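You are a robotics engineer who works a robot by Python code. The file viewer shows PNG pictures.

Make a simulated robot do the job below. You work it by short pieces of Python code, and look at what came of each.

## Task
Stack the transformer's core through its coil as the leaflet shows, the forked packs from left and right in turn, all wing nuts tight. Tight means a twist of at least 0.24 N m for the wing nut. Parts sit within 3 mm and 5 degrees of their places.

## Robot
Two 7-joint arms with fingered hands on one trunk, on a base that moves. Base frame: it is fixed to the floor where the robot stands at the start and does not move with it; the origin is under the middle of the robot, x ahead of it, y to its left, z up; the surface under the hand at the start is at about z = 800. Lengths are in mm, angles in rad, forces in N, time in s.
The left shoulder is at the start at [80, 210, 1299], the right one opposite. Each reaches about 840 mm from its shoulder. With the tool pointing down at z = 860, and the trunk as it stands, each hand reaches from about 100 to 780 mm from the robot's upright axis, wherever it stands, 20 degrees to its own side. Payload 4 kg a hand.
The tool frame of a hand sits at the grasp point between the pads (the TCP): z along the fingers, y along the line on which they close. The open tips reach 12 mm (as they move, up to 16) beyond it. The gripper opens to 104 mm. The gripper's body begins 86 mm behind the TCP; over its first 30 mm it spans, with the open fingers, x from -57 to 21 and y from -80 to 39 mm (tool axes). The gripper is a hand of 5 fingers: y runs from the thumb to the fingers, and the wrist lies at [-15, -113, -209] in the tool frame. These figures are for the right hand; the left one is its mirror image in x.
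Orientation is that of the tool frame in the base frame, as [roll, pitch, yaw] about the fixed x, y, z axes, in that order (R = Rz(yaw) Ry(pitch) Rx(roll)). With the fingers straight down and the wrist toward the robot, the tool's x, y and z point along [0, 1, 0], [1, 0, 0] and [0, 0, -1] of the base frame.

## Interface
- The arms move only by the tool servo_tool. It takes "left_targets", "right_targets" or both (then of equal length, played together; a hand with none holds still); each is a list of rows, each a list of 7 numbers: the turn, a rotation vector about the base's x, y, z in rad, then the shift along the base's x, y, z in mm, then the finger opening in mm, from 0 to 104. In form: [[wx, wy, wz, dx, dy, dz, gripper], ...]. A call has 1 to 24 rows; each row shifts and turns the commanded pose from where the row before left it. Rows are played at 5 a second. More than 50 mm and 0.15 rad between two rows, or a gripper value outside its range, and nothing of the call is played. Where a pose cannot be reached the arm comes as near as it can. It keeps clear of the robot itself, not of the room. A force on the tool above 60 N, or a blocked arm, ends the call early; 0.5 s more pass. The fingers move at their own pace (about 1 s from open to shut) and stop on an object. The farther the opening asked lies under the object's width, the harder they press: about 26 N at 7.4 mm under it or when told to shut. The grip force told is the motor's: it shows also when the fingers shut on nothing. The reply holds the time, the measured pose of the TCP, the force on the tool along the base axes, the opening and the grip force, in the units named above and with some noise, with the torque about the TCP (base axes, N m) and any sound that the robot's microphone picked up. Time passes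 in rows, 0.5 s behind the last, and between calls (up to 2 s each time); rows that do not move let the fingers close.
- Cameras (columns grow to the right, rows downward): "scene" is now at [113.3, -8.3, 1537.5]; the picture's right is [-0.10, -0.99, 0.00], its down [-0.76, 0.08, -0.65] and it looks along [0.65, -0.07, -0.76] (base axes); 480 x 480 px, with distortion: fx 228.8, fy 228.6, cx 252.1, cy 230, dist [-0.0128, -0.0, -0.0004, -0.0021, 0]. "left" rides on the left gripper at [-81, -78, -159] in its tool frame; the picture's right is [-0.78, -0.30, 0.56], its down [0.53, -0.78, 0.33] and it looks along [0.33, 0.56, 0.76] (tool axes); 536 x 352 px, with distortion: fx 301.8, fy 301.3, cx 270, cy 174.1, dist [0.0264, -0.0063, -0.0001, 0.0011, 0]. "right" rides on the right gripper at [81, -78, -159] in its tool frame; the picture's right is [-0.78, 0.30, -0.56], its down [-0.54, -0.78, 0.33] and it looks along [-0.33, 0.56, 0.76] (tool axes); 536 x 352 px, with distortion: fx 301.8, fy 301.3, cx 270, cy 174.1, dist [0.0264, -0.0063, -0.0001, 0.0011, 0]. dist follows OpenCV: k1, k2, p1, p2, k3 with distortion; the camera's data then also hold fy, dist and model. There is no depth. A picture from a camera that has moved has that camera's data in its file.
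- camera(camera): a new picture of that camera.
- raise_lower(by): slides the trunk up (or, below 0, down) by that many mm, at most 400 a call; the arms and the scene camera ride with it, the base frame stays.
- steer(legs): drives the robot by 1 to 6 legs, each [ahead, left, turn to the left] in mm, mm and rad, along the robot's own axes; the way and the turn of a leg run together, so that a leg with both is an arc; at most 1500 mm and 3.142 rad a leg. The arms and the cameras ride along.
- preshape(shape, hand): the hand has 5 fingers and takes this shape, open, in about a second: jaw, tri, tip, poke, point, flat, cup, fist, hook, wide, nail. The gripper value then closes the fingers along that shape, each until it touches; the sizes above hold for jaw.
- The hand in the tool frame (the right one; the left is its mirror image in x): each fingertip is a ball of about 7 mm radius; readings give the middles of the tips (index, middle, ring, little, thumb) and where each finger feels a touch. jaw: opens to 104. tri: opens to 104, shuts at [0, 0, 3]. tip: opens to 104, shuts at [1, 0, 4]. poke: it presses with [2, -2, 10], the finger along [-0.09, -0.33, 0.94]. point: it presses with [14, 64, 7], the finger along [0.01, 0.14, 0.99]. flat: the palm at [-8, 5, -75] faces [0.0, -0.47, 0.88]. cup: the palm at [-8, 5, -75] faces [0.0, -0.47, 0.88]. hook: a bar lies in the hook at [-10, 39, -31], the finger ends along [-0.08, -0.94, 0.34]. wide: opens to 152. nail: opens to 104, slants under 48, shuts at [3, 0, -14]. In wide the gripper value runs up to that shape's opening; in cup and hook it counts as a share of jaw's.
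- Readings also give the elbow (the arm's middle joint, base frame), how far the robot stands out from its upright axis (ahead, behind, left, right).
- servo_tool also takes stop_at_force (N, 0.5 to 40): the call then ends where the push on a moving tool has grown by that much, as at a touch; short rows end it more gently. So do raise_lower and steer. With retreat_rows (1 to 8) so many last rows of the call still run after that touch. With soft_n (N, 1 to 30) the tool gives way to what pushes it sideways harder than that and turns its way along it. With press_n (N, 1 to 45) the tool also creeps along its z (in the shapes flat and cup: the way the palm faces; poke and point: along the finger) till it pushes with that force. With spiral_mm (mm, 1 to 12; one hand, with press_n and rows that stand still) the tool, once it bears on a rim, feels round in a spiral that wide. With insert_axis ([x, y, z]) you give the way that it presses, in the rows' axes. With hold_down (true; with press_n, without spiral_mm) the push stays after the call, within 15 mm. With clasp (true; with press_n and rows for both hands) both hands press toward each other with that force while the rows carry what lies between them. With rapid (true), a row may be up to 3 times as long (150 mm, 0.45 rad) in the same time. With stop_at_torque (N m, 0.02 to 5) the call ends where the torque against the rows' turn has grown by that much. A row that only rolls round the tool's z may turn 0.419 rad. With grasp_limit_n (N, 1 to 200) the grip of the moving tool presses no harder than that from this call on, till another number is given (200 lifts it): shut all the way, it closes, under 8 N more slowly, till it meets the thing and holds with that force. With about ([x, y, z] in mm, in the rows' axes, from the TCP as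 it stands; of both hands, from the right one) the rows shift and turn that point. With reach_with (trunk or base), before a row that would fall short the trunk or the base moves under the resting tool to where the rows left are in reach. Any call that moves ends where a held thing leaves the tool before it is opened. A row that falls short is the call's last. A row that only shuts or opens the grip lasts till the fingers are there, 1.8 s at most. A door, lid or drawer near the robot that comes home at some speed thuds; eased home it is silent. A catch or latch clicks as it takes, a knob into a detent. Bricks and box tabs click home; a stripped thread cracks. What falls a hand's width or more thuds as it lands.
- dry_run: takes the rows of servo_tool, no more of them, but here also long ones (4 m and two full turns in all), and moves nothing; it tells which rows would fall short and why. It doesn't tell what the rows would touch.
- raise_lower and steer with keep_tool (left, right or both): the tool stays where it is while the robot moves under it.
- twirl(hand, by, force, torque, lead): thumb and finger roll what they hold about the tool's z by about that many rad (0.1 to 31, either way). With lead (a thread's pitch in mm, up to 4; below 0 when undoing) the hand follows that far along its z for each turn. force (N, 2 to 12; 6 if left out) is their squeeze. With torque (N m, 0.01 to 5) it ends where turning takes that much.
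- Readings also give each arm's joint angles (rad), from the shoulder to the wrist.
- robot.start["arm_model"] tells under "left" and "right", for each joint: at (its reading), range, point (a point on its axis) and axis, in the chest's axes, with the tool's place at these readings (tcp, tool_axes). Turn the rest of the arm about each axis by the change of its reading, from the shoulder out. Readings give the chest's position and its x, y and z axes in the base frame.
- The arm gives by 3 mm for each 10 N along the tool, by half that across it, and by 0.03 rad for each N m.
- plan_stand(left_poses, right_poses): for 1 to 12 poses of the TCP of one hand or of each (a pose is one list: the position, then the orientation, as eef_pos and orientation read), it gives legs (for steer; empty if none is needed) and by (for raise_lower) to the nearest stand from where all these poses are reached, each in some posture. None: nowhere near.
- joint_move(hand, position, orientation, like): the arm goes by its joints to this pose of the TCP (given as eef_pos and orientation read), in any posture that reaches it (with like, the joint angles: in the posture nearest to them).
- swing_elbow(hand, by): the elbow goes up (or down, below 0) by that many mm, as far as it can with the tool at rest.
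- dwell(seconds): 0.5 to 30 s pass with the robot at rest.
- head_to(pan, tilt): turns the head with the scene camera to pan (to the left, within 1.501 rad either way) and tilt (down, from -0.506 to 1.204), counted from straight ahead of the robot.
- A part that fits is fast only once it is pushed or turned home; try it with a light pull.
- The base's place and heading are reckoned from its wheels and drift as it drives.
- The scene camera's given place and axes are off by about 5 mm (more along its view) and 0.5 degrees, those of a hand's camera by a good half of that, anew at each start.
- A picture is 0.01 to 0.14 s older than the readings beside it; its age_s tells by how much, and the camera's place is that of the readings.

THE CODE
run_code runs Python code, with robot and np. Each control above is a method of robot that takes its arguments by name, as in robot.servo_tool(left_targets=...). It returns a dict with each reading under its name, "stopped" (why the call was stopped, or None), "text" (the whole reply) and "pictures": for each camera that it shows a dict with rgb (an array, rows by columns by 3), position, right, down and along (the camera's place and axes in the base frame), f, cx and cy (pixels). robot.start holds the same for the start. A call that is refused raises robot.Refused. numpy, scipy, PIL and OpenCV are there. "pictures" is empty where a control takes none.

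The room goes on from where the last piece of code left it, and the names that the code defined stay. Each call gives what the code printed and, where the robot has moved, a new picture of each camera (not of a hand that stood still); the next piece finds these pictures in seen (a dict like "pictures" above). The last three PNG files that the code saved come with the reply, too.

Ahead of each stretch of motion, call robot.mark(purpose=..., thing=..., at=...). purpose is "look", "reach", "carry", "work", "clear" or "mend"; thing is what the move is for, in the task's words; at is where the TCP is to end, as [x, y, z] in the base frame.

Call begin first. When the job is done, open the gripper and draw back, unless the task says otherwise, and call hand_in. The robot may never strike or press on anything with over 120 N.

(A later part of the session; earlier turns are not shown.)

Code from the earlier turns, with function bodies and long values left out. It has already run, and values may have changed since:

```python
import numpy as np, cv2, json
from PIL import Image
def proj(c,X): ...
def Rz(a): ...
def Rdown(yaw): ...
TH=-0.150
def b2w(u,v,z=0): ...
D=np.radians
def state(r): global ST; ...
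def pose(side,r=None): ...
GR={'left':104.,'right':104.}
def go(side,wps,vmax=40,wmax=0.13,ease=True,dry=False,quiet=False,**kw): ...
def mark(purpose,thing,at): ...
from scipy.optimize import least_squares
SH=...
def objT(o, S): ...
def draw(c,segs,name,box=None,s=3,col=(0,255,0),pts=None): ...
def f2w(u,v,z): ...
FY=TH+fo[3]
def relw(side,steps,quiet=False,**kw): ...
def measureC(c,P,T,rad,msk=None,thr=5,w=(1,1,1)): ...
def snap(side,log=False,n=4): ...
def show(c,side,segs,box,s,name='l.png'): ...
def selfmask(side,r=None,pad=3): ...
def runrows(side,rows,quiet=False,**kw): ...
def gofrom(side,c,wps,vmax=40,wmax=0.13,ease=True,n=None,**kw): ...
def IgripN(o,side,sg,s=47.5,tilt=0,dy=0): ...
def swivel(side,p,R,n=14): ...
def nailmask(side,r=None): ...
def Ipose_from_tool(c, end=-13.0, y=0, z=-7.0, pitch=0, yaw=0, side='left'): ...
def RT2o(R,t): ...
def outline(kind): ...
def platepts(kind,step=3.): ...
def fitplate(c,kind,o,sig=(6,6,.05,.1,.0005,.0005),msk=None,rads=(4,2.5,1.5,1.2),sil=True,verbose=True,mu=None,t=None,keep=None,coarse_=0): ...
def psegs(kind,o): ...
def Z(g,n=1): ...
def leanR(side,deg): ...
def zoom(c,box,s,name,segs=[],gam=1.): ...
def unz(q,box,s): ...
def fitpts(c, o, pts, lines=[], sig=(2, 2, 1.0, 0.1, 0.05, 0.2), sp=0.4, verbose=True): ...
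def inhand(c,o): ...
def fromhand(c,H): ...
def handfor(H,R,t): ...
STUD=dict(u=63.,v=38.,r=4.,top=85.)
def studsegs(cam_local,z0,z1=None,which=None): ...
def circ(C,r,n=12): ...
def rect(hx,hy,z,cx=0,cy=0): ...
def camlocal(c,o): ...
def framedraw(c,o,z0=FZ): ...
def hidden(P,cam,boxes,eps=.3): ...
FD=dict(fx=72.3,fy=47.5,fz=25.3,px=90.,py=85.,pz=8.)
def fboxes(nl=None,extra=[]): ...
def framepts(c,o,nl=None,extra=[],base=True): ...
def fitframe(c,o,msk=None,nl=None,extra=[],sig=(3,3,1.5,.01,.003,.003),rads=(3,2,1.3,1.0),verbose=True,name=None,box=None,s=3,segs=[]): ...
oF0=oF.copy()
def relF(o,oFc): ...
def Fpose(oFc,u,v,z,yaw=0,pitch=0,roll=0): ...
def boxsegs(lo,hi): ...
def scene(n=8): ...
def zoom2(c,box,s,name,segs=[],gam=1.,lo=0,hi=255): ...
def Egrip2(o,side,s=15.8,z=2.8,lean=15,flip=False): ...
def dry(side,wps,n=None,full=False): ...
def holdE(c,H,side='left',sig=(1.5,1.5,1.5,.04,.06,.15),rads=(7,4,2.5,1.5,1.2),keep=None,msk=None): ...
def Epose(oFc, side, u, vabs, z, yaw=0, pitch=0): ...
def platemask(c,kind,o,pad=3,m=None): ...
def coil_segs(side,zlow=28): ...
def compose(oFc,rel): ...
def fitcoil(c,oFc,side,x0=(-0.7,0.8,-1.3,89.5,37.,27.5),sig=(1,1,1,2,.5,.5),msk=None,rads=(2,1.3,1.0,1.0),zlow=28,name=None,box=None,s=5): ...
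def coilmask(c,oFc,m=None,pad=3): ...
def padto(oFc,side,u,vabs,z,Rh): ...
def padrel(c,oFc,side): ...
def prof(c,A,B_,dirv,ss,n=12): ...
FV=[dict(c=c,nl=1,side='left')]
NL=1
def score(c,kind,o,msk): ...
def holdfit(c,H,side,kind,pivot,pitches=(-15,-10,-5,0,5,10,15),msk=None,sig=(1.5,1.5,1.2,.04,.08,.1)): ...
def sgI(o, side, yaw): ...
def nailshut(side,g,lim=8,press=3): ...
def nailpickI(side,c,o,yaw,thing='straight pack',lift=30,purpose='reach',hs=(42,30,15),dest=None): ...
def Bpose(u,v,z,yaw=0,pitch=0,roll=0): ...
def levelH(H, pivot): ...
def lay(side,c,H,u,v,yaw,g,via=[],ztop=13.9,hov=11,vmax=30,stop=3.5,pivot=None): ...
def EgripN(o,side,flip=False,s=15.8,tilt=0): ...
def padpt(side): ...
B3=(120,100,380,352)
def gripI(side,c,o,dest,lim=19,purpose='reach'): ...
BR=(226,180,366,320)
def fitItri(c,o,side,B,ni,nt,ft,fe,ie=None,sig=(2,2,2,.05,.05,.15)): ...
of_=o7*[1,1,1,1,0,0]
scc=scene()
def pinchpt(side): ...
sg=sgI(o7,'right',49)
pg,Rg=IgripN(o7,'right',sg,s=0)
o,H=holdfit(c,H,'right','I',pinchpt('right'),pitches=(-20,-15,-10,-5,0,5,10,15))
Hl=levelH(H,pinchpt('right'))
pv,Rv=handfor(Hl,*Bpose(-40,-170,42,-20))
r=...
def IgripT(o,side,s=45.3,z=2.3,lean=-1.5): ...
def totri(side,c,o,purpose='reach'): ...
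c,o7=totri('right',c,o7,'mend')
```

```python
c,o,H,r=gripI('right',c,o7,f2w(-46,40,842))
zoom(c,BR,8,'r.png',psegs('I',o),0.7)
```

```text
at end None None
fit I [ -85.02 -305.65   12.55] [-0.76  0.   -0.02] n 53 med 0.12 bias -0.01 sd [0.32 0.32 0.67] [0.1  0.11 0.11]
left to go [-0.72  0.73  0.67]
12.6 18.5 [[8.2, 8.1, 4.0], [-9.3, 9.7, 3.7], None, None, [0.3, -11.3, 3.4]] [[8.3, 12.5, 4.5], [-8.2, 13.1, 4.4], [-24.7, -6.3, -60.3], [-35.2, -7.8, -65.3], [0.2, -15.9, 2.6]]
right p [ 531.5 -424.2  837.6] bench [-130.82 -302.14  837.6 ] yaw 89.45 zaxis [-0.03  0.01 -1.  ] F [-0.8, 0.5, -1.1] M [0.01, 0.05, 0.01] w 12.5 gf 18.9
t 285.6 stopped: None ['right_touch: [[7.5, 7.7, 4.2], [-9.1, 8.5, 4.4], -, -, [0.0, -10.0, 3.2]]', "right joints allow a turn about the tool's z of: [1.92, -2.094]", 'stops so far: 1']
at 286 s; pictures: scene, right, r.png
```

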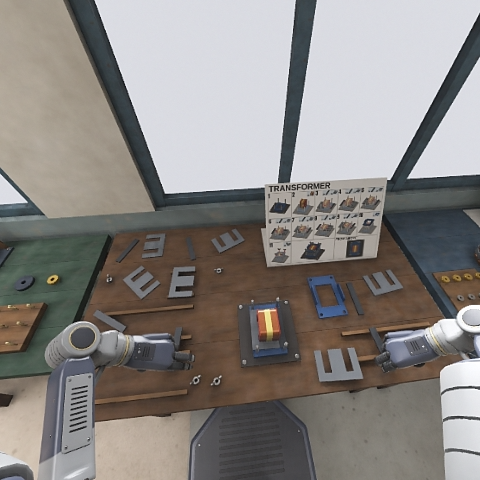

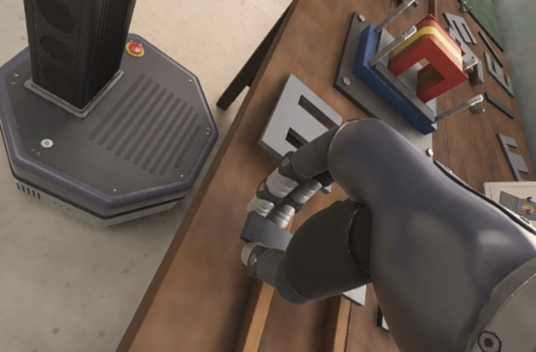

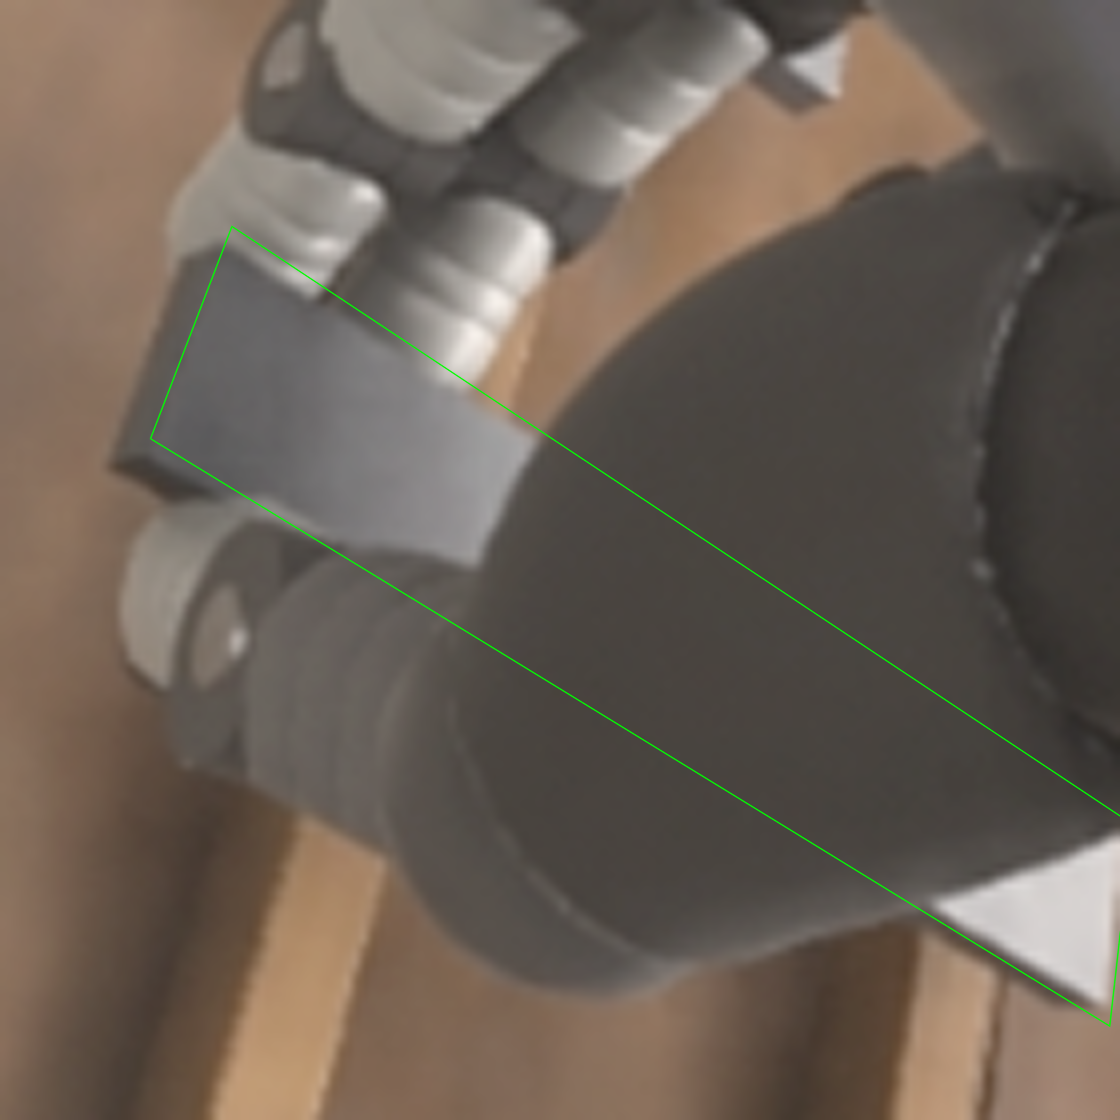

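```python
o,H=fitItri(c,o,'right',BR,(224,248),(148,452),(1104,1006),(1118,845),(536,438))
ph,Rh=handfor(H,*Fpose(oF0,-0.5,51,102,0,-1.5))
p0,R0=pose('right')
wps=[(p0+Rz(TH)@np.array([25,60,45]),R0,0),(b2w(-62,-115,915),Rh,0),(ph+Rz(FY)@np.array([0,-15,9]),Rh,0),(ph,Rh,0)]
r=go('right',wps,vmax=32)
c=snap('right'); oh=fromhand(c,H)
oFc=fitframe(c,oF0,selfmask('right'),name='l.png',box=(50,150,370,352),s=4,segs=psegs('I',oh))
zoom(c,BR,8,'r.png',psegs('I',oh),0.7)
```

```text
fit [ -82.31 -303.86   26.78] [ 0.79 -0.76  4.41] res [-0.1 -0.6  0.1  0.4  0.   0.1  0.  -0.1]
pad in I [-46.67   0.04   4.75] droop 2.9
right p [667.1 -82.9 911.8] bench [-47.74  55.59 911.8 ] yaw 89.13 zaxis [ 0.08  0.   -1.  ] F [0.3, -0.2, -1.0] M [0.02, 0.07, 0.0] w 11.6 gf 18.6
t 289.4 stopped: None ['right_touch: [[10.6, 7.8, 3.8], [-9.0, 7.9, 3.5], -, -, [1.0, -10.8, 2.9]]', "right joints allow a turn about the tool's z of: [2.269, -0.524]", 'stops so far: 1']
frame [ 2.69  3.22 -2.02] [ 0.5  -0.16  0.06] n 142 / 378 med 0.22 sd [0.18 0.22 0.71] [0.08 0.12 0.15]
at 289 s; pictures: scene, right, l.png, r.png
```

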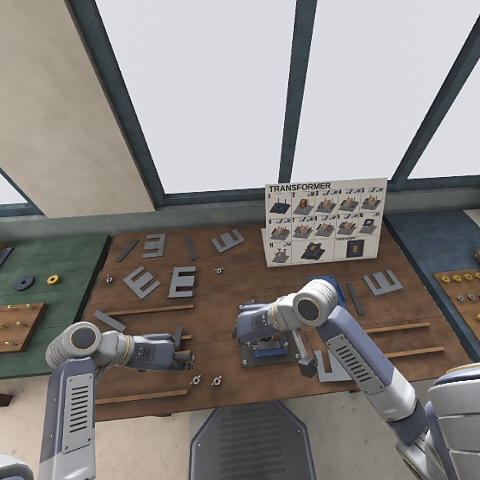

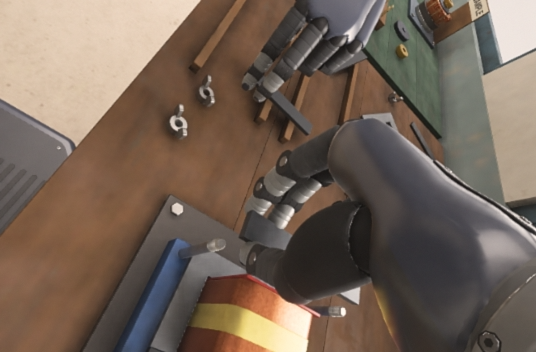

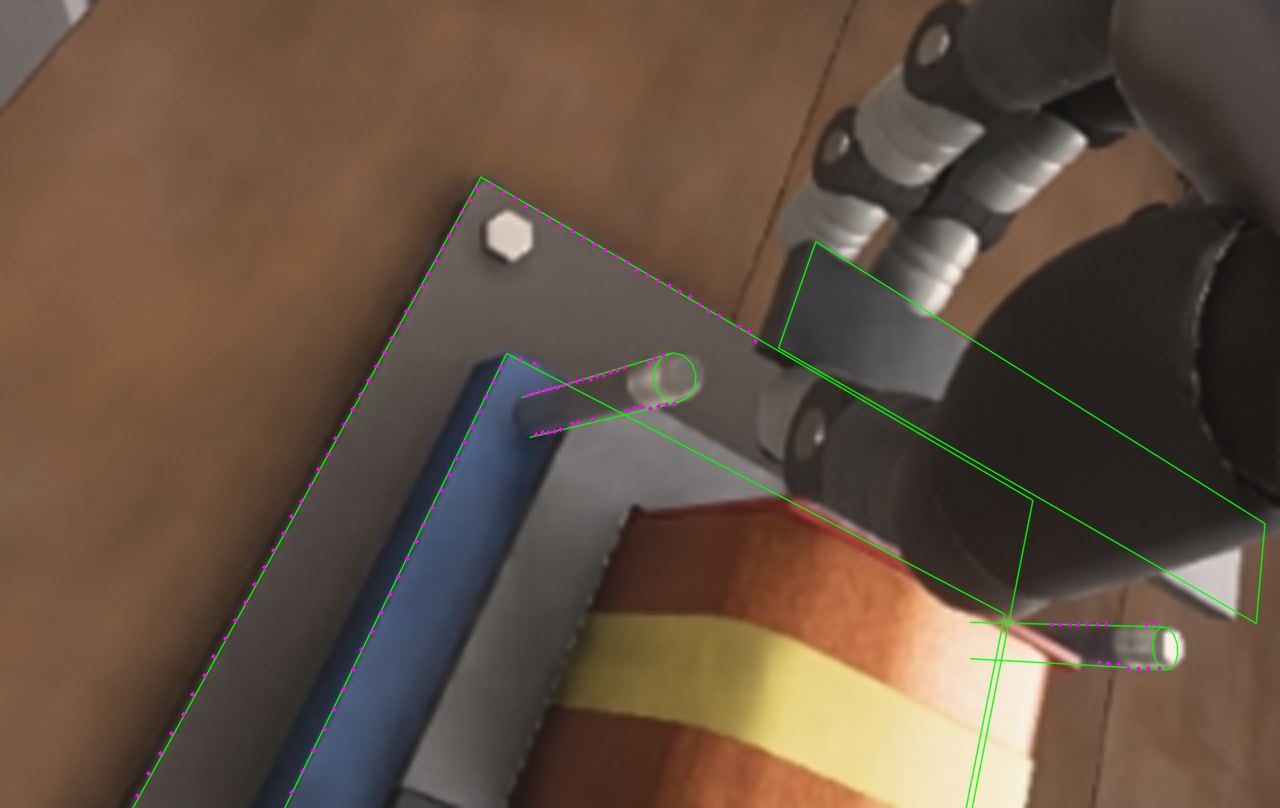

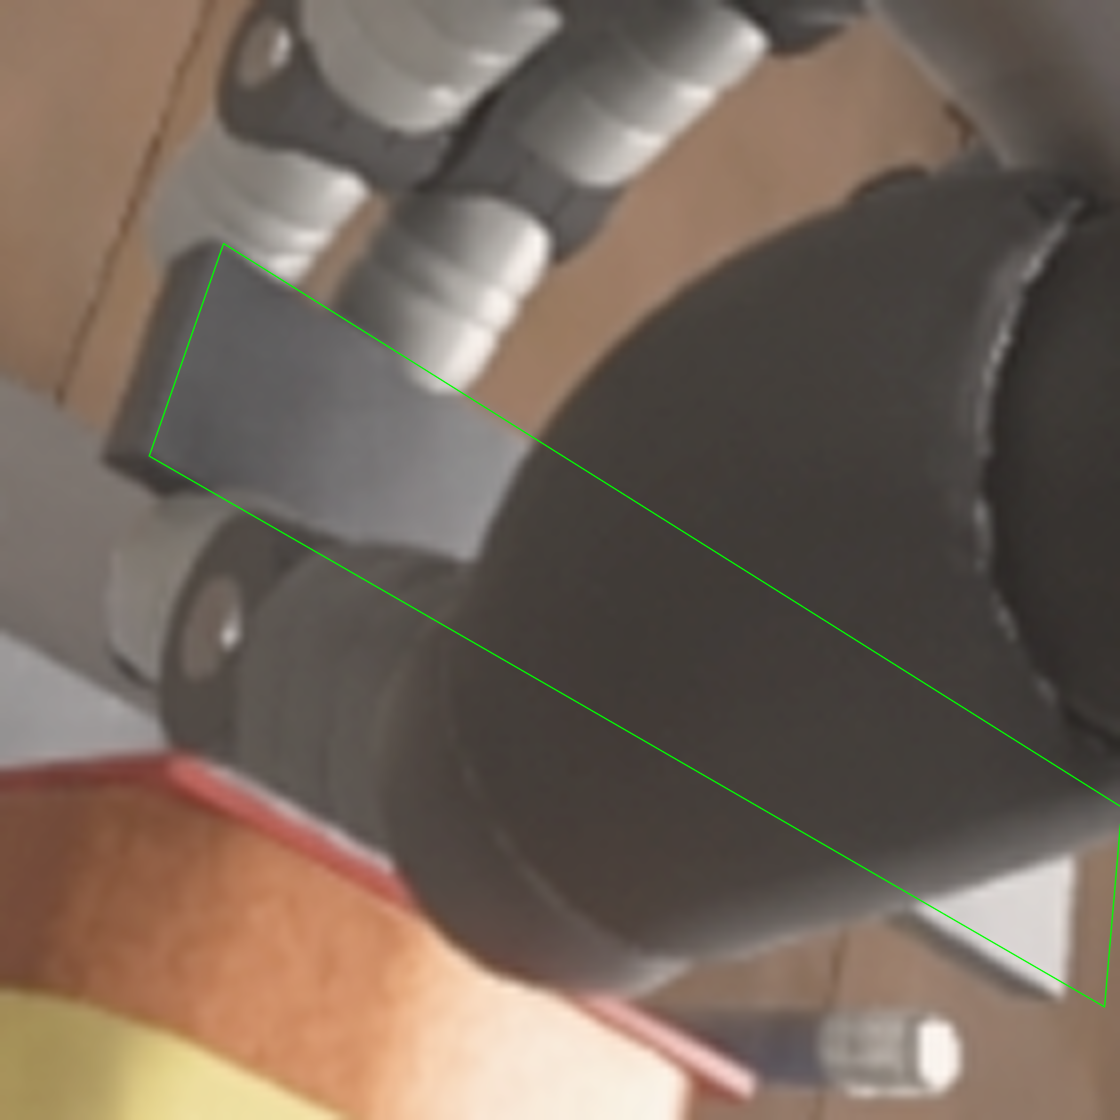

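```python
print(ST['right_fingertips'])
def fitItri(c,o,side,B,ni,nt,ft,fe,ie=None,zpad=2.6,szp=0.5):
    s=-1 if side=='left' else 1
    pts=[((-57,9.5*s,6),unz(ni,B,8)),((-57,-9.5*s,6),unz(nt,B,8)),((57,-9.5*s,6),unz(ft,B,8))]
    ln=[((57,9.5,6),(57,-9.5,6),unz(fe,B,8))]+([((-57,9.5*s,6),(0,9.5*s,6),unz(ie,B,8))] if ie else [])
    pw=c['hp']+c['hR']@padpt(side); o=np.array(o,float)
    def res(x):
        R,t=objT(x,SH); out=[]
        for X,q in pts: out+=list((proj(c,R@np.array(X,float)+t)-q)/.4)
        for A,B_,q in ln:
            a,b=proj(c,R@np.array(A,float)+t),proj(c,R@np.array(B_,float)+t); d=(b-a)/np.linalg.norm(b-a); out.append((d[0]*(q-a)[1]-d[1]*(q-a)[0])/.4)
        return np.r_[out,((R.T@(pw-t))[2]-zpad)/szp,(x-o)/np.array([4,4,4,.1,.05,.2])]
    sol=least_squares(res,o,x_scale=[1,1,1,.01,.01,.01]); o=sol.x; H=inhand(c,o)
    print('I',o[:3],np.degrees(o[3:]),'res',np.round(sol.fun[:-7]*.4,1),'pad in I',H[0].T@(padpt(side)-H[1]),'droop',np.degrees(np.arcsin(H[0][2,0])).round(1)); return o,H
o,H=fitItri(c,oh,'right',BR,(222,243),(146,447),(1062,997),(1074,862),(527,445))
print(relF(o,oFc))
for t_ in ST['right_touch']:
    if t_: print(H[0].T@(np.array(t_)+[-1.3,-1,0]-H[1]))
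```

```text
[[10.3, 12.4, 4.2], [-8.9, 12.9, 4.2], [-24.8, -4.2, -66.0], [-36.4, -4.6, -69.7], [1.0, -15.9, 3.2]]
I [ -2.53  52.77 102.99] [ 0.82 -1.33  1.37] res [-0.4 -0.7  0.2  0.8  0.1  0.3 -0.2  0.6] pad in I [-44.93   1.01   2.98] droop 6.0
[ -4.9   49.31 105.14   0.31   1.31  -1.18]
[-55.2    9.17   1.89]
[-35.74   8.59   4.2 ]
[-46.32  -9.77   3.07]
at 289 s; pictures: none, as the robot has not moved
```

```python
zl=32.2
ph,Rh=handfor(H,*Fpose(oFc,-0.8,51,zl+8,0,1.8))
ph1,_=handfor(H,*Fpose(oFc,-0.8,51,92,0,1.8))
r=gofrom('right',c,[(ph1,Rh,0),(ph,Rh,0)],n=4,grasp_limit_n=16)
c=snap('right'); oh=fromhand(c,H)
oFc=fitframe(c,oF0,selfmask('right')); print(relF(oh,oFc))
if r['right_gripper_width']>8:
    p1,Rh=handfor(H,*Fpose(oFc,-0.4,48,zl+7.3,0,1.8)); p2,_=handfor(H,*Fpose(oFc,-0.4,41.3,zl+7,0,1.8)); p3,_=handfor(H,*Fpose(oFc,-0.4,41.3,zl+3.8,0,1.8))
    r=gofrom('right',c,[(p1,Rh,0),(p2,Rh,0),(p3,Rh,0)],n=4,ease=False,stop_at_force=3)
    c=snap('right'); oh=fromhand(c,H)
    oFc=fitframe(c,oF0,selfmask('right')); print(relF(oh,oFc))
zoom(c,(100,100,400,352),4,'l.png',psegs('I',oh),0.7)
```

```text
right p [670.  -81.8 845.5] bench [-45.04  57.11 845.5 ] yaw 88.61 zaxis [ 0.08  0.02 -1.  ] F [-0.4, 0.9, -0.7] M [-0.01, 0.06, 0.0] w 11.5 gf 16.3
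t 290.5 stopped: None ['right_touch: [[8.9, 8.2, 3.7], [-8.4, 8.5, 3.9], -, -, [0.7, -11.1, 2.4]]', "right joints allow a turn about the tool's z of: [2.618, -0.873]", 'stops so far: 1']
frame [ 1.54  3.99 -0.05] [0.3  0.01 0.01] n 64 / 354 med 0.1 sd [0.21 0.42 0.76] [0.1  0.17 0.16]
[-0.93 50.01 37.36  0.11  1.95 -0.23]
right p [670.  -90.  845.5] bench [-43.81  49.   845.5 ] yaw 88.5 zaxis [ 0.08  0.02 -1.  ] F [0.7, -0.6, -0.7] M [-0.01, 0.03, -0.02] w 11.5 gf 16.3
t 292.0 stopped: None ['right_touch: [[9.0, 7.7, 4.7], [-9.1, 7.5, 3.9], -, -, [0.5, -11.5, 2.7]]', "right joints allow a turn about the tool's z of: [2.618, -0.524]", 'stops so far: 1']
frame [ 0.57  0.9  -0.85] [ 0.17 -0.01 -0.04] n 59 / 349 med 0.09 sd [0.22 0.49 0.92] [0.1  0.16 0.16]
[ 1.36 43.55 38.02  0.06  1.95 -0.26]
at 292 s; pictures: scene, right, l.png
```

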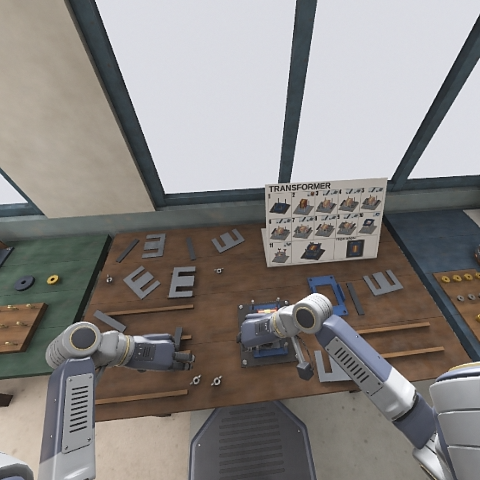

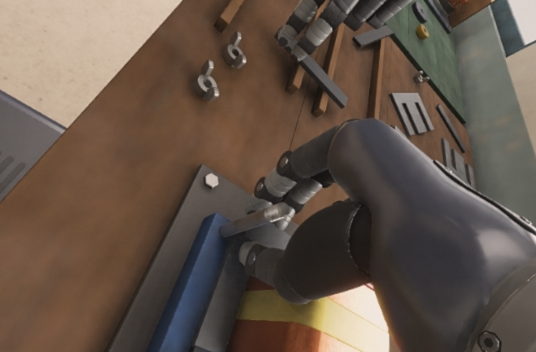

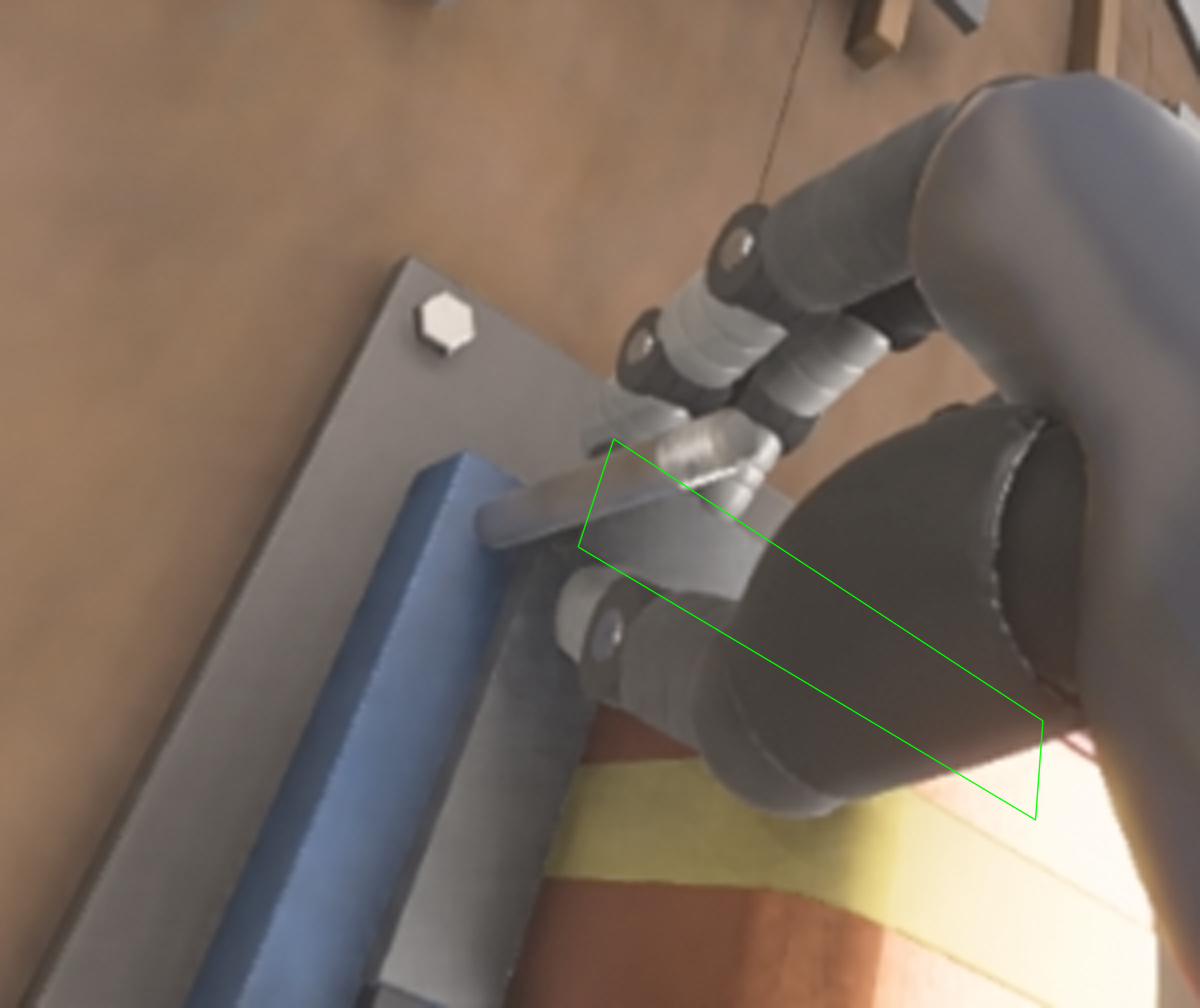

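```python
cl=snap('left')
oFl=fitframe(cl,oF0,selfmask('left'),extra=[((-70,20,30),(-20,110,140))])
relI=relF(oh,oFc)
segs=psegs('I',compose(oFl,(0.5,42.5,37.5,0)))+framedraw(cl,oFl)
zoom2(cl,(90,0,270,160),3.8,'l.png',segs,0.7)
oFc2=fitframe(c,oFc,selfmask('right'),name='r.png',box=(100,140,330,352),s=4.5,sig=(3,3,.7,.005,.002,.002)); print(relF(oh,oFc2))
```

```text
frame [-0.72  6.05 -1.74] [0.3  0.01 0.02] n 160 / 278 med 0.15 sd [0.23 0.72 0.42] [0.11 0.12 0.12]
frame [ 0.25 -0.36  0.27] [0.14 0.11 0.05] n 75 / 351 med 0.11 sd [0.14 0.23 0.51] [0.09 0.1  0.11]
[ 1.6  44.88 36.82  0.08  1.86 -0.37]
at 292 s; pictures: l.png, r.png
```

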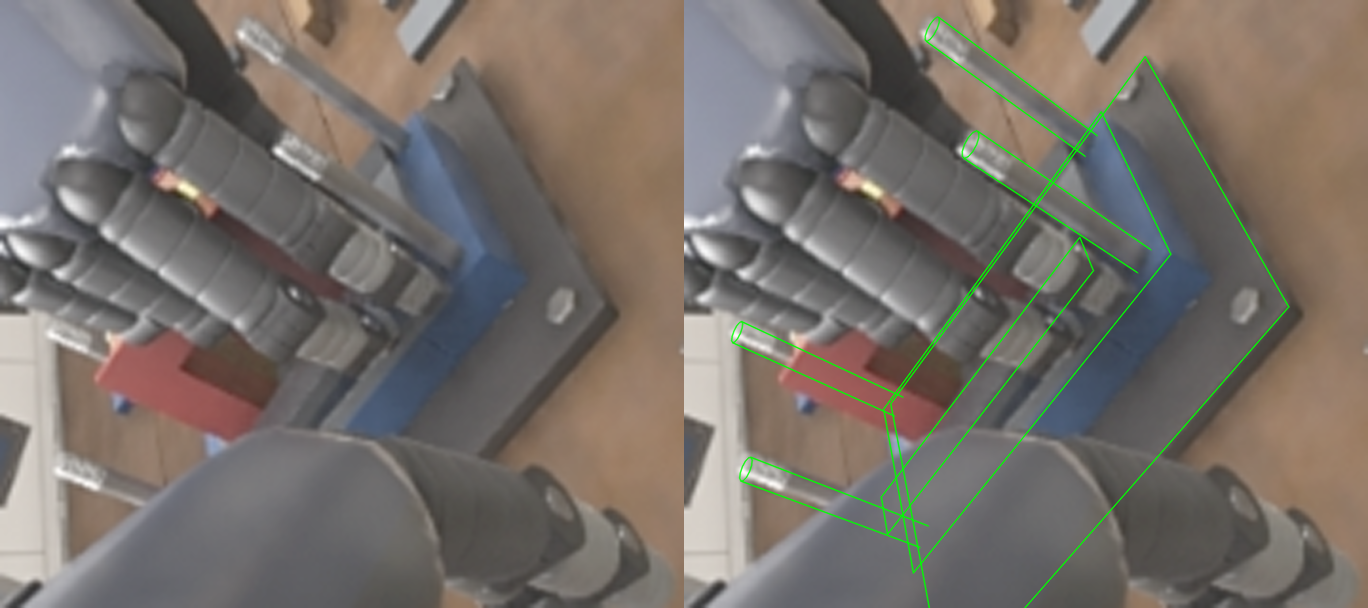

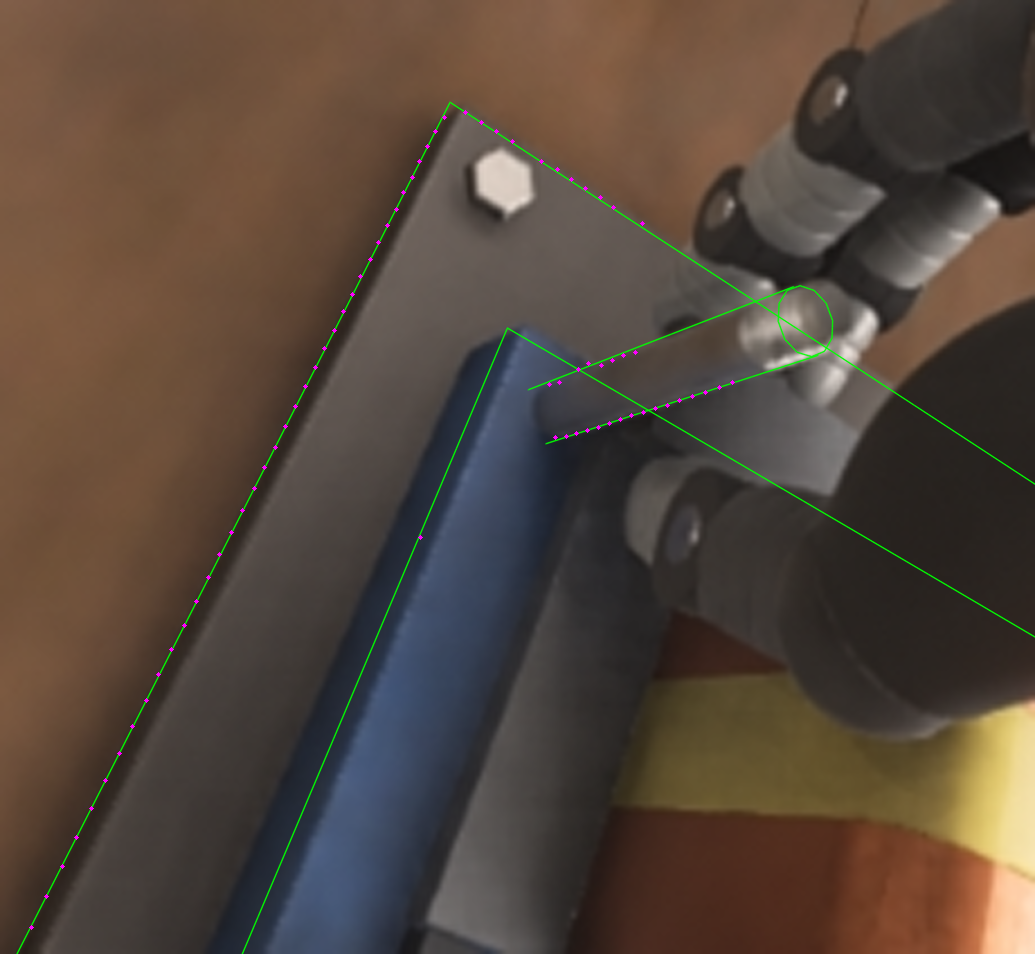

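```python
def framesegs(cam,FD,STUD):
    segs=[];kinds=[]
    for hx,hy,z1,z0,kk in ((FD['fx'],FD['fy'],FD['fz'],FD['pz'],'f'),(FD['px'],FD['py'],FD['pz'],0,'p')):
        for (A,B_),n in zip(rect(hx,hy,z1),((0,-1),(1,0),(0,1),(-1,0))):
            A=np.array(A,float);B_=np.array(B_,float);d=(B_-A)/np.linalg.norm(B_-A);A=A+3*d;B_=B_-3*d
            off=(cam[:2]-A[:2])@n
            segs.append((A,B_)); kinds.append(kk)
            if off>12: segs.append((A+[0,0,z0-z1],B_+[0,0,z0-z1])); kinds.append(kk+'b')
    for su in (-1,1):
        for sv in (-1,1):
            C=np.array([su*STUD['u'],sv*STUD['v']]); d=C-cam[:2]; d/=np.linalg.norm(d); n=np.array([-d[1],d[0]])
            for k in (-1,1):
                segs.append((np.r_[C+k*n*STUD['rs'],FD['fz']+3],np.r_[C+k*n*STUD['rs'],STUD['top']-17])); kinds.append('s')
                segs.append((np.r_[C+k*n*STUD['r'],STUD['top']-12],np.r_[C+k*n*STUD['r'],STUD['top']-2])); kinds.append('s')
    return segs,kinds
STUD['rs']=3.6
def framesamp(cam,FD,STUD,ns=None):
    segs,kinds=framesegs(cam,FD,STUD); P=[];T=[];K=[]; nn=[]
    for j,((A,B_),k) in enumerate(zip(segs,kinds)):
        L=np.linalg.norm(B_-A); n=ns[j] if ns else max(3,int(L/(2.5 if k=='s' else 3.5))); nn.append(n)
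        P.append(np.linspace(A,B_,n)); T.append(np.tile((B_-A)/L,(n,1))); K+=[k]*n
    return np.concatenate(P),np.concatenate(T),np.array(K),nn
def framevis(cam,P,K,nl,extra):
    sb=[((su*STUD['u']-5.5,sv*STUD['v']-5.5,FD['fz']),(su*STUD['u']+5.5,sv*STUD['v']+5.5,STUD['top']+1)) for su in (-1,1) for sv in (-1,1)]
    nl=NL if nl is None else nl
    b=[((-FD['fx'],-FD['fy'],FD['pz']),(FD['fx'],FD['fy'],FD['fz'])),((-FD['px'],-FD['py'],0),(FD['px'],FD['py'],FD['pz'])),((-39.5,-29.5,7),(39,29.5,90.5))]+list(extra)
    if nl: b.append(((-59,-51,FD['fz']-1),(59,51,FD['fz']+6*nl+1)))
    return np.where(K=='s',~hidden(P,cam,b),~hidden(P,cam,b+sb))
def gradimg(c):
    im=cv2.GaussianBlur(c['rgb'].astype(np.float32),(0,0),0.8)
    return cv2.Sobel(im,cv2.CV_32F,1,0,ksize=1)/2,cv2.Sobel(im,cv2.CV_32F,0,1,ksize=1)/2
def fitframe(c,o,msk=None,nl=None,extra=[],sig=(3,3,1.5,.006,.003,.003),rads=(1.8,1.3,1.0),verbose=True,name=None,box=None,s=3,segs=[],cs=4):
    o=np.array(o,float); mu=o.copy(); sig=np.array(sig,float); cam=camlocal(c,o)
    P,T,K,_=framesamp(cam,FD,STUD); k=framevis(cam,P,K,nl,extra)
    R,t=objT(o,SH); W=P@R.T+t; k&=((W-c['position'])@c['along'])>20
    uv=proj(c,W); Hh,Ww=c['rgb'].shape[:2]; k&=(uv[:,0]>4)&(uv[:,0]<Ww-5)&(uv[:,1]>4)&(uv[:,1]<Hh-5)
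    if msk is not None: i=np.where(k)[0]; k[i]=msk[uv[i,1].astype(int),uv[i,0].astype(int)]==0
    P,T,K,W,uv=P[k],T[k],K[k],W[k],uv[k]
    if cs:
        gx,gy=gradimg(c); tt=proj(c,W+T@R.T*.5)-uv; tt/=np.linalg.norm(tt,axis=1,keepdims=True); n=np.c_[-tt[:,1],tt[:,0]]
        Q=Rz(TH); J=np.stack([proj(c,W+Q[:,a])-uv for a in range(3)],-1)
        g=np.array(np.meshgrid(np.arange(-cs,cs+.1,.5),np.arange(-cs,cs+.1,.5),np.arange(-3,3.1,1.),indexing='ij')).reshape(3,-1)
        q=uv[:,:,None]+J@g; x=np.clip(np.round(q[:,0]).astype(int),0,Ww-1); y=np.clip(np.round(q[:,1]).astype(int),0,Hh-1)
        e=np.linalg.norm(gx[y,x]*n[:,0,None,None]+gy[y,x]*n[:,1,None,None],axis=-1)
        sc_=(e/(e+6)).mean(0)-0.002*((g.T/sig[:3])**2).sum(1); o[:3]+=g[:,np.argmax(sc_)]
    for rad in rads:
        R,t=objT(o,SH); i,m,n=measureC(c,P@R.T+t,T@R.T,rad,msk)
        def res(x):
            R,t=objT(x,SH); r=((proj(c,P[i]@R.T+t)-m)*n).sum(1); s_=0.4
            return np.r_[np.sign(r)*s_*np.sqrt(np.log1p((r/s_)**2))/0.6,(x-mu)/sig]
        sol=least_squares(res,o,x_scale=[1,1,1,.01,.01,.01]); o=sol.x
    sd=np.sqrt(np.diag(np.linalg.inv(sol.jac.T@sol.jac)))
    if verbose: print('frame',o[:3],np.degrees(o[3:]),'n',len(i),'/',len(P),'med',(np.median(np.abs(sol.fun[:-6]))*.6).round(2),'sd',sd[:3])
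    if name:
        R,t=objT(o,SH); im=draw(c,framedraw(c,o)+list(segs),None,box,s); x0,y0=box[:2] if box else (0,0)
        for q in m:
            q=(q-[x0,y0]+.5)*s-.5; cv2.circle(im,(int(round(q[0])),int(round(q[1]))),2,(255,0,255),-1)
        Image.fromarray(im).save(name)
    return o
oF0=np.array([0.8,4.6,-1.2,FY-TH,0,0])
oFc=fitframe(c,oF0,selfmask('right'),name='r.png',box=(100,140,330,352),s=4.5); print(relF(oh,oFc))
```

```text
frame [2.22 0.75 0.59] [ 0.16 -0.06  0.16] n 131 / 145 med 0.12 sd [0.18 0.3  0.65]
[-0.43 43.67 36.62  0.07  1.76 -0.2 ]
at 292 s; pictures: r.png
```

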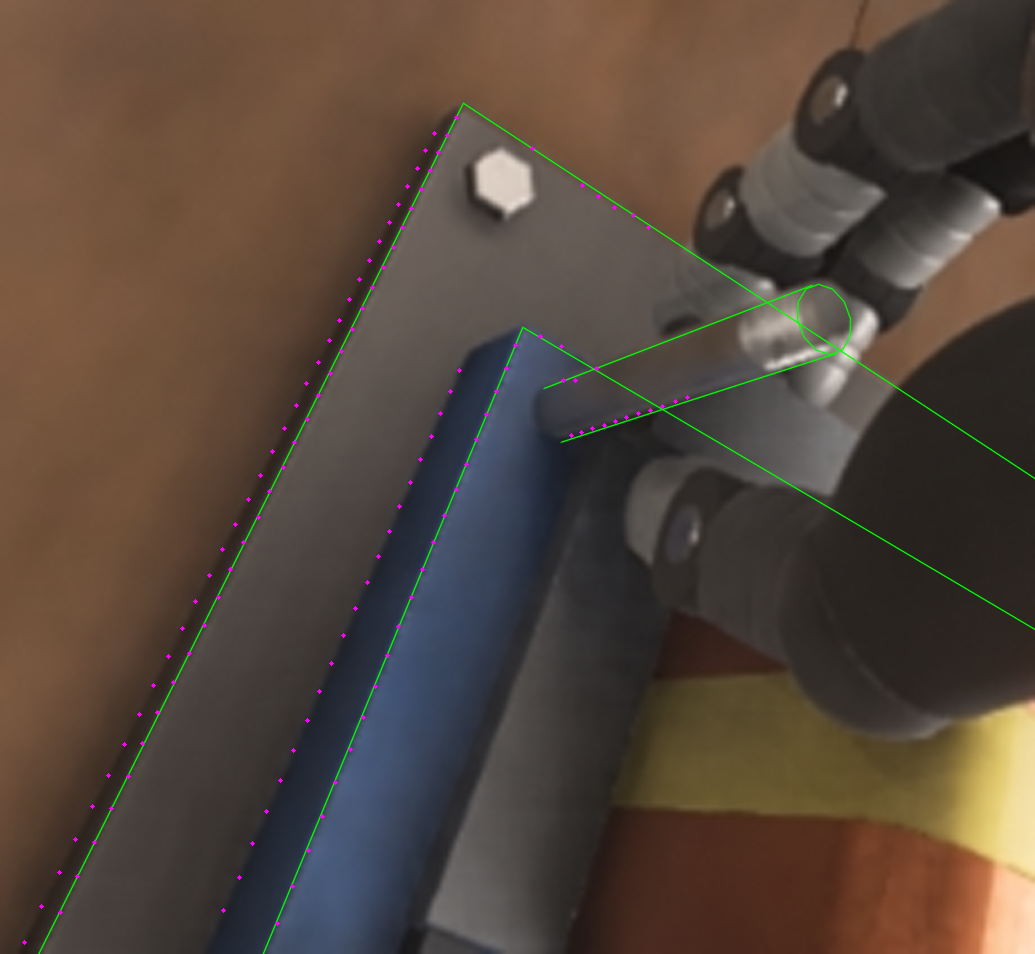

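```python
FV.append(dict(c=c,nl=1,side='right')); FV.append(dict(c=cl,nl=1,side='left',extra=[((-70,20,30),(-20,110,140))]))
r=relw('right',[(0,-2.8,0),(0,0,-1.5)],stop_at_force=3)
c=snap('right'); oh=fromhand(c,H); oFc=fitframe(c,oF0,selfmask('right')); rel=relF(oh,oFc); print(rel)
if rel[1]<43:
    mark('clear','straight pack',f2w(-48,48,920))
    r=runrows('right',Z(26,2),quiet=True); print(r['right_ft_force'],r['right_gripper_width'],r.get('right_touch'))
    r=relw('right',[(-0.5,1,6),(-1,4,12),(-1,3,20),(0,0,22),(0,0,16)])
    c=snap('right')
    oFc=fitframe(c,oF0,selfmask('right'),nl=2)
    o=fitplate(c,'I',compose(oFc,(0,41.5,32,0)),sig=(2,3,.3,.04,.002,.002),msk=coilmask(c,oFc,selfmask('right')),sil=False); print(relF(o,oFc))
    zoom(c,(100,150,370,352),4.5,'r.png',psegs('I',o),0.7)
    cl=snap('left'); zoom(cl,(90,0,270,160),6,'l.png',[],0.7)
```

```text
right p [669.5 -90.4 844.5] bench [-44.25  48.53 844.5 ] yaw 88.61 zaxis [ 0.08  0.02 -1.  ] F [1.1, 0.2, -0.4] M [-0.03, 0.04, 0.01] w 12.1 gf 15.9
t 293.2 stopped: stopped in row 2 (right hand): the force on the tool changed by as much as was asked; the commanded pose now lies on the row's line, as far along as the tool got ['right_touch: [[9.5, 7.9, 3.4], [-7.8, 8.5, 3.3], -, -, [1.8, -10.9, 3.8]]', "right joints allow a turn about the tool's z of: [2.618, -0.873]", 'stops so far: 1', "stopped in row 2 (right hand): the force on the tool changed by as much as was asked; the commanded pose now lies on the row's line, as far along as the tool got"]
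frame [2.16 3.23 0.67] [ 0.32 -0.05  0.15] n 141 / 149 med 0.14 sd [0.18 0.3  0.66]
[-0.29 42.27 35.68  0.08  1.85 -0.19]
[0.7, 0.6, 1.2] 27.7 [None, None, None, None, [3.9, -23.7, 11.6]]
right p [669.3 -83.5 920.8] bench [-45.48  55.33 920.8 ] yaw 88.45 zaxis [ 0.08  0.02 -1.  ] F [0.6, -0.1, 0.2] M [0.0, 0.03, -0.01] w 27.8 gf 0.0
t 296.4 stopped: None ["right joints allow a turn about the tool's z of: [2.269, -0.524]", 'stops so far: 1']
frame [ 2.95  4.76 -2.64] [ 0.4  -0.15 -0.02] n 171 / 188 med 0.27 sd [0.18 0.27 0.8 ]
fit I [ 1.5  44.79 29.23] [-0.01 -0.15 -0.02] n 21 med 0.07 bias 0.01 sd [0.26 0.44 0.3 ] [0.62 0.11 0.11]
[-1.17 39.95 31.98 -0.4  -0.   -0.  ]
at 296 s; pictures: scene, right, r.png, l.png
```

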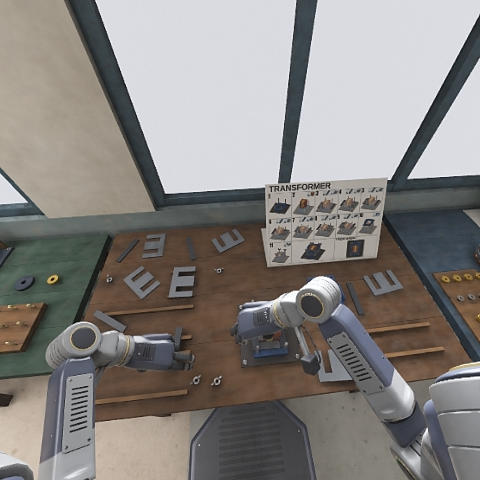

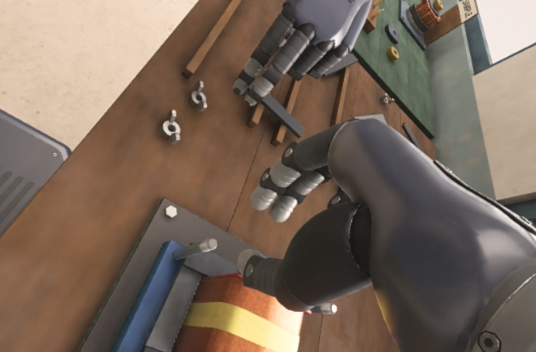

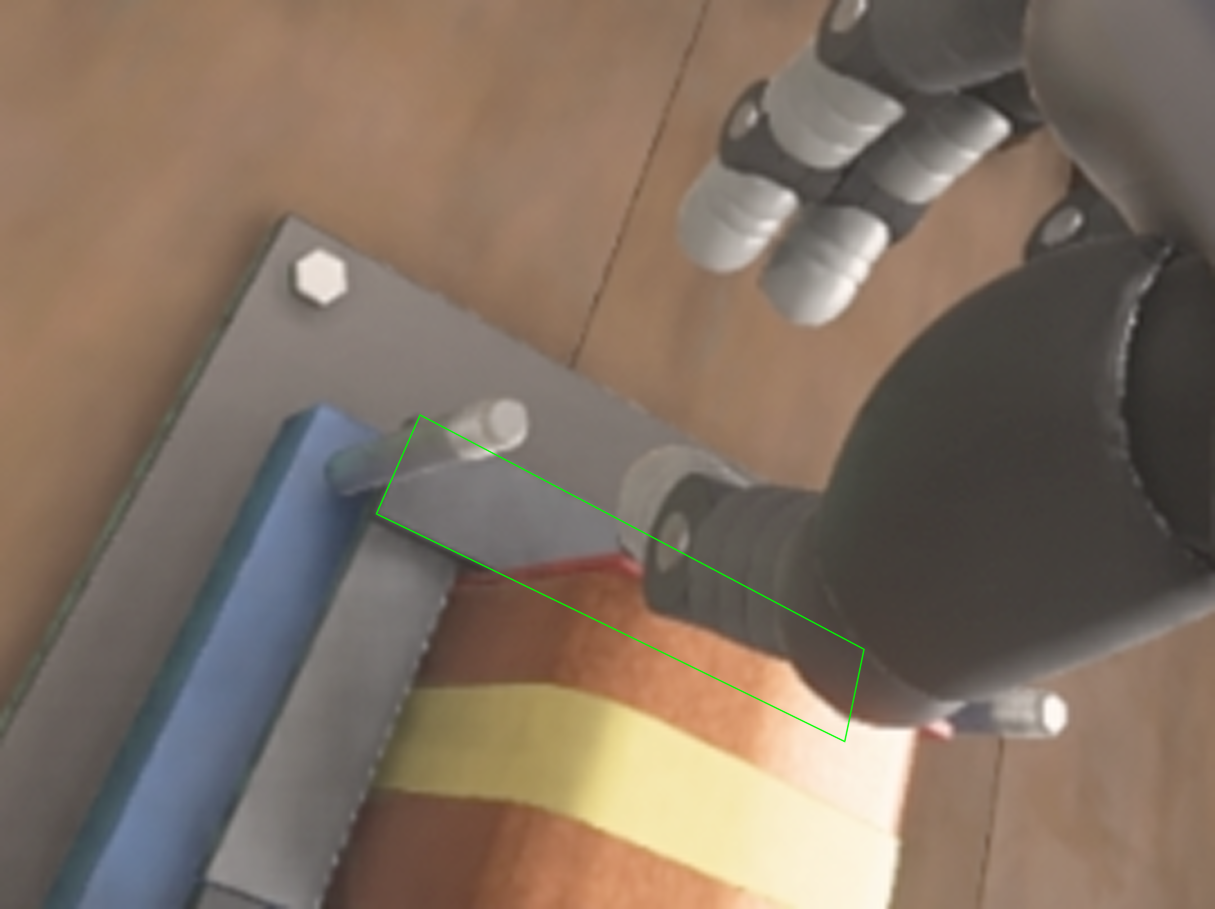

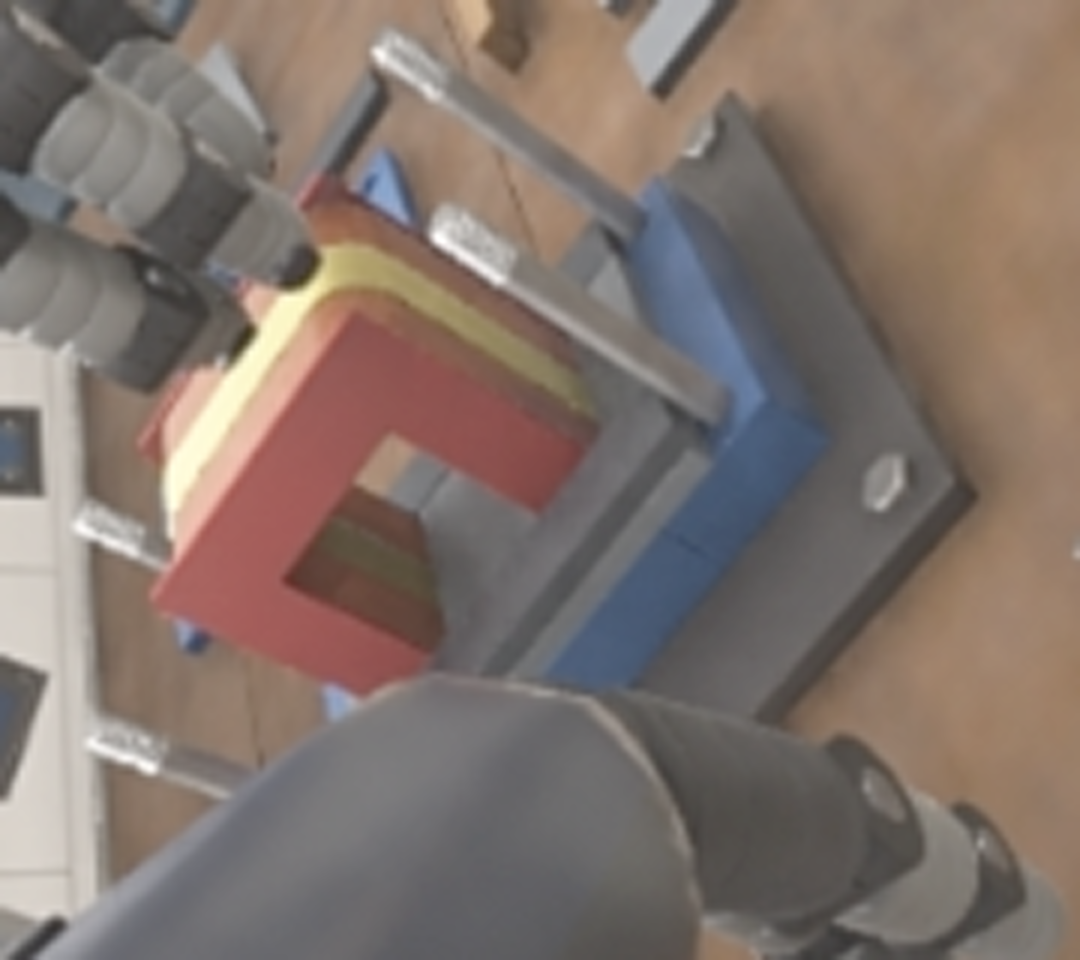

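```python
FV[0]['msk']=None
FV.append(dict(c=c,nl=2,side='right',msk=selfmask('right'))); FV.append(dict(c=cl,nl=2,side='left',msk=selfmask('left'),extra=[((-70,20,105),(-20,110,200))]))
mL=selfmask('left'); mR=selfmask('right')
m0=np.zeros((352,536),np.uint8); m0[:,:305]=1
FV[0]['msk']=m0; FV[1]['msk']=mR; FV[2]['msk']=mL
def framebundle(FV,iters=(1.8,1.3,1.0)):
    global FD,STUD
    names=[('F','fx'),('F','fy'),('F','fz'),('F','px'),('F','py'),('F','pz'),('S','u'),('S','v'),('S','rs'),('S','r')]
    d0=np.array([(FD if a=='F' else STUD)[b] for a,b in names]); sd0=np.array([1,.15,1,1,1,1,.7,.5,.5,.5])
    def dims(d):
        F=dict(FD);S=dict(STUD)
        for (a,b),x in zip(names,d): (F if a=='F' else S)[b]=float(x)
        return F,S
    os=[fitframe(V['c'],oF0,V['msk'],nl=V['nl'],extra=V.get('extra',[])) for V in FV]; d=d0.copy()
    for rad in iters:
        F,S=dims(d); M=[]
        for V,o in zip(FV,os):
            cam=camlocal(V['c'],o); P,T,K,ns=framesamp(cam,F,S); R,t=objT(o,SH)
            k=np.where(framevis(cam,P,K,V['nl'],V.get('extra',[]))&(((P@R.T+t-V['c']['position'])@V['c']['along'])>20))[0]
            i,m,n=measureC(V['c'],P[k]@R.T+t,T[k]@R.T,rad,V['msk']); M.append((cam,ns,k[i],m,n))
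        def res(x):
            F,S=dims(x[:len(d0)]); out=[(x[:len(d0)]-d0)/sd0]
            for j,(V,(cam,ns,k,m,n)) in enumerate(zip(FV,M)):
                o=x[len(d0)+6*j:len(d0)+6*j+6]; R,t=objT(o,SH); P=framesamp(cam,F,S,ns)[0][k]
                r=((proj(V['c'],P@R.T+t)-m)*n).sum(1); out+=[np.sign(r)*.4*np.sqrt(np.log1p((r/.4)**2))/0.6,(o-oF0*[1,1,0,1,1,1])/np.array([2,2,1.2,.005,.003,.003])]
            return np.concatenate(out)
        sol=least_squares(res,np.r_[d,np.concatenate(os)],x_scale=np.r_[np.ones(len(d)),np.tile([1,1,1,.01,.01,.01],len(FV))],max_nfev=12)
        d=sol.x[:len(d0)]; os=list(sol.x[len(d0):].reshape(-1,6))
    sd=np.sqrt(np.diag(np.linalg.inv(sol.jac.T@sol.jac)))
    print([(b,round(x,2),round(s_,2)) for (a,b),x,s_ in zip(names,d,sd)]); print(np.array(os)[:,:4])
    return dims(d)
F_,S_=framebundle(FV)
```

```text
frame [ 3.31  4.84 -3.01] [0.32 0.03 0.04] n 130 / 175 med 0.13 sd [0.06 0.09 0.31]
frame [2.2  0.77 0.66] [ 0.16 -0.05  0.15] n 137 / 155 med 0.12 sd [0.18 0.3  0.66]
frame [-0.6   3.58 -2.15] [0.4  0.12 0.07] n 196 / 251 med 0.2 sd [0.21 0.61 0.41]
frame [ 2.95  4.76 -2.64] [ 0.4  -0.15 -0.02] n 171 / 188 med 0.27 sd [0.18 0.27 0.8 ]
frame [-0.82  3.9  -1.82] [0.22 0.1  0.17] n 232 / 299 med 0.24 sd [0.22 0.69 0.51]
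[('fx', np.float64(71.61), np.float64(1.0)), ('fy', np.float64(47.44), np.float64(0.13)), ('fz', np.float64(24.46), np.float64(0.42)), ('px', np.float64(89.99), np.float64(0.23)), ('py', np.float64(85.11), np.float64(0.28)), ('pz', np.float64(6.67), np.float64(0.2)), ('u', np.float64(62.38), np.float64(0.17)), ('v', np.float64(37.75), np.float64(0.16)), ('rs', np.float64(3.99), np.float64(0.03)), ('r', np.float64(4.02), np.float64(0.05))]
[[ 2.23  5.19 -0.93  0.01]
 [ 2.36  2.22 -0.03  0.  ]
 [-1.02  4.67 -0.89  0.  ]
 [ 1.8   4.56 -0.    0.01]
 [-0.98  4.57 -0.99  0.  ]]
at 296 s; pictures: none, as the robot has not moved
```

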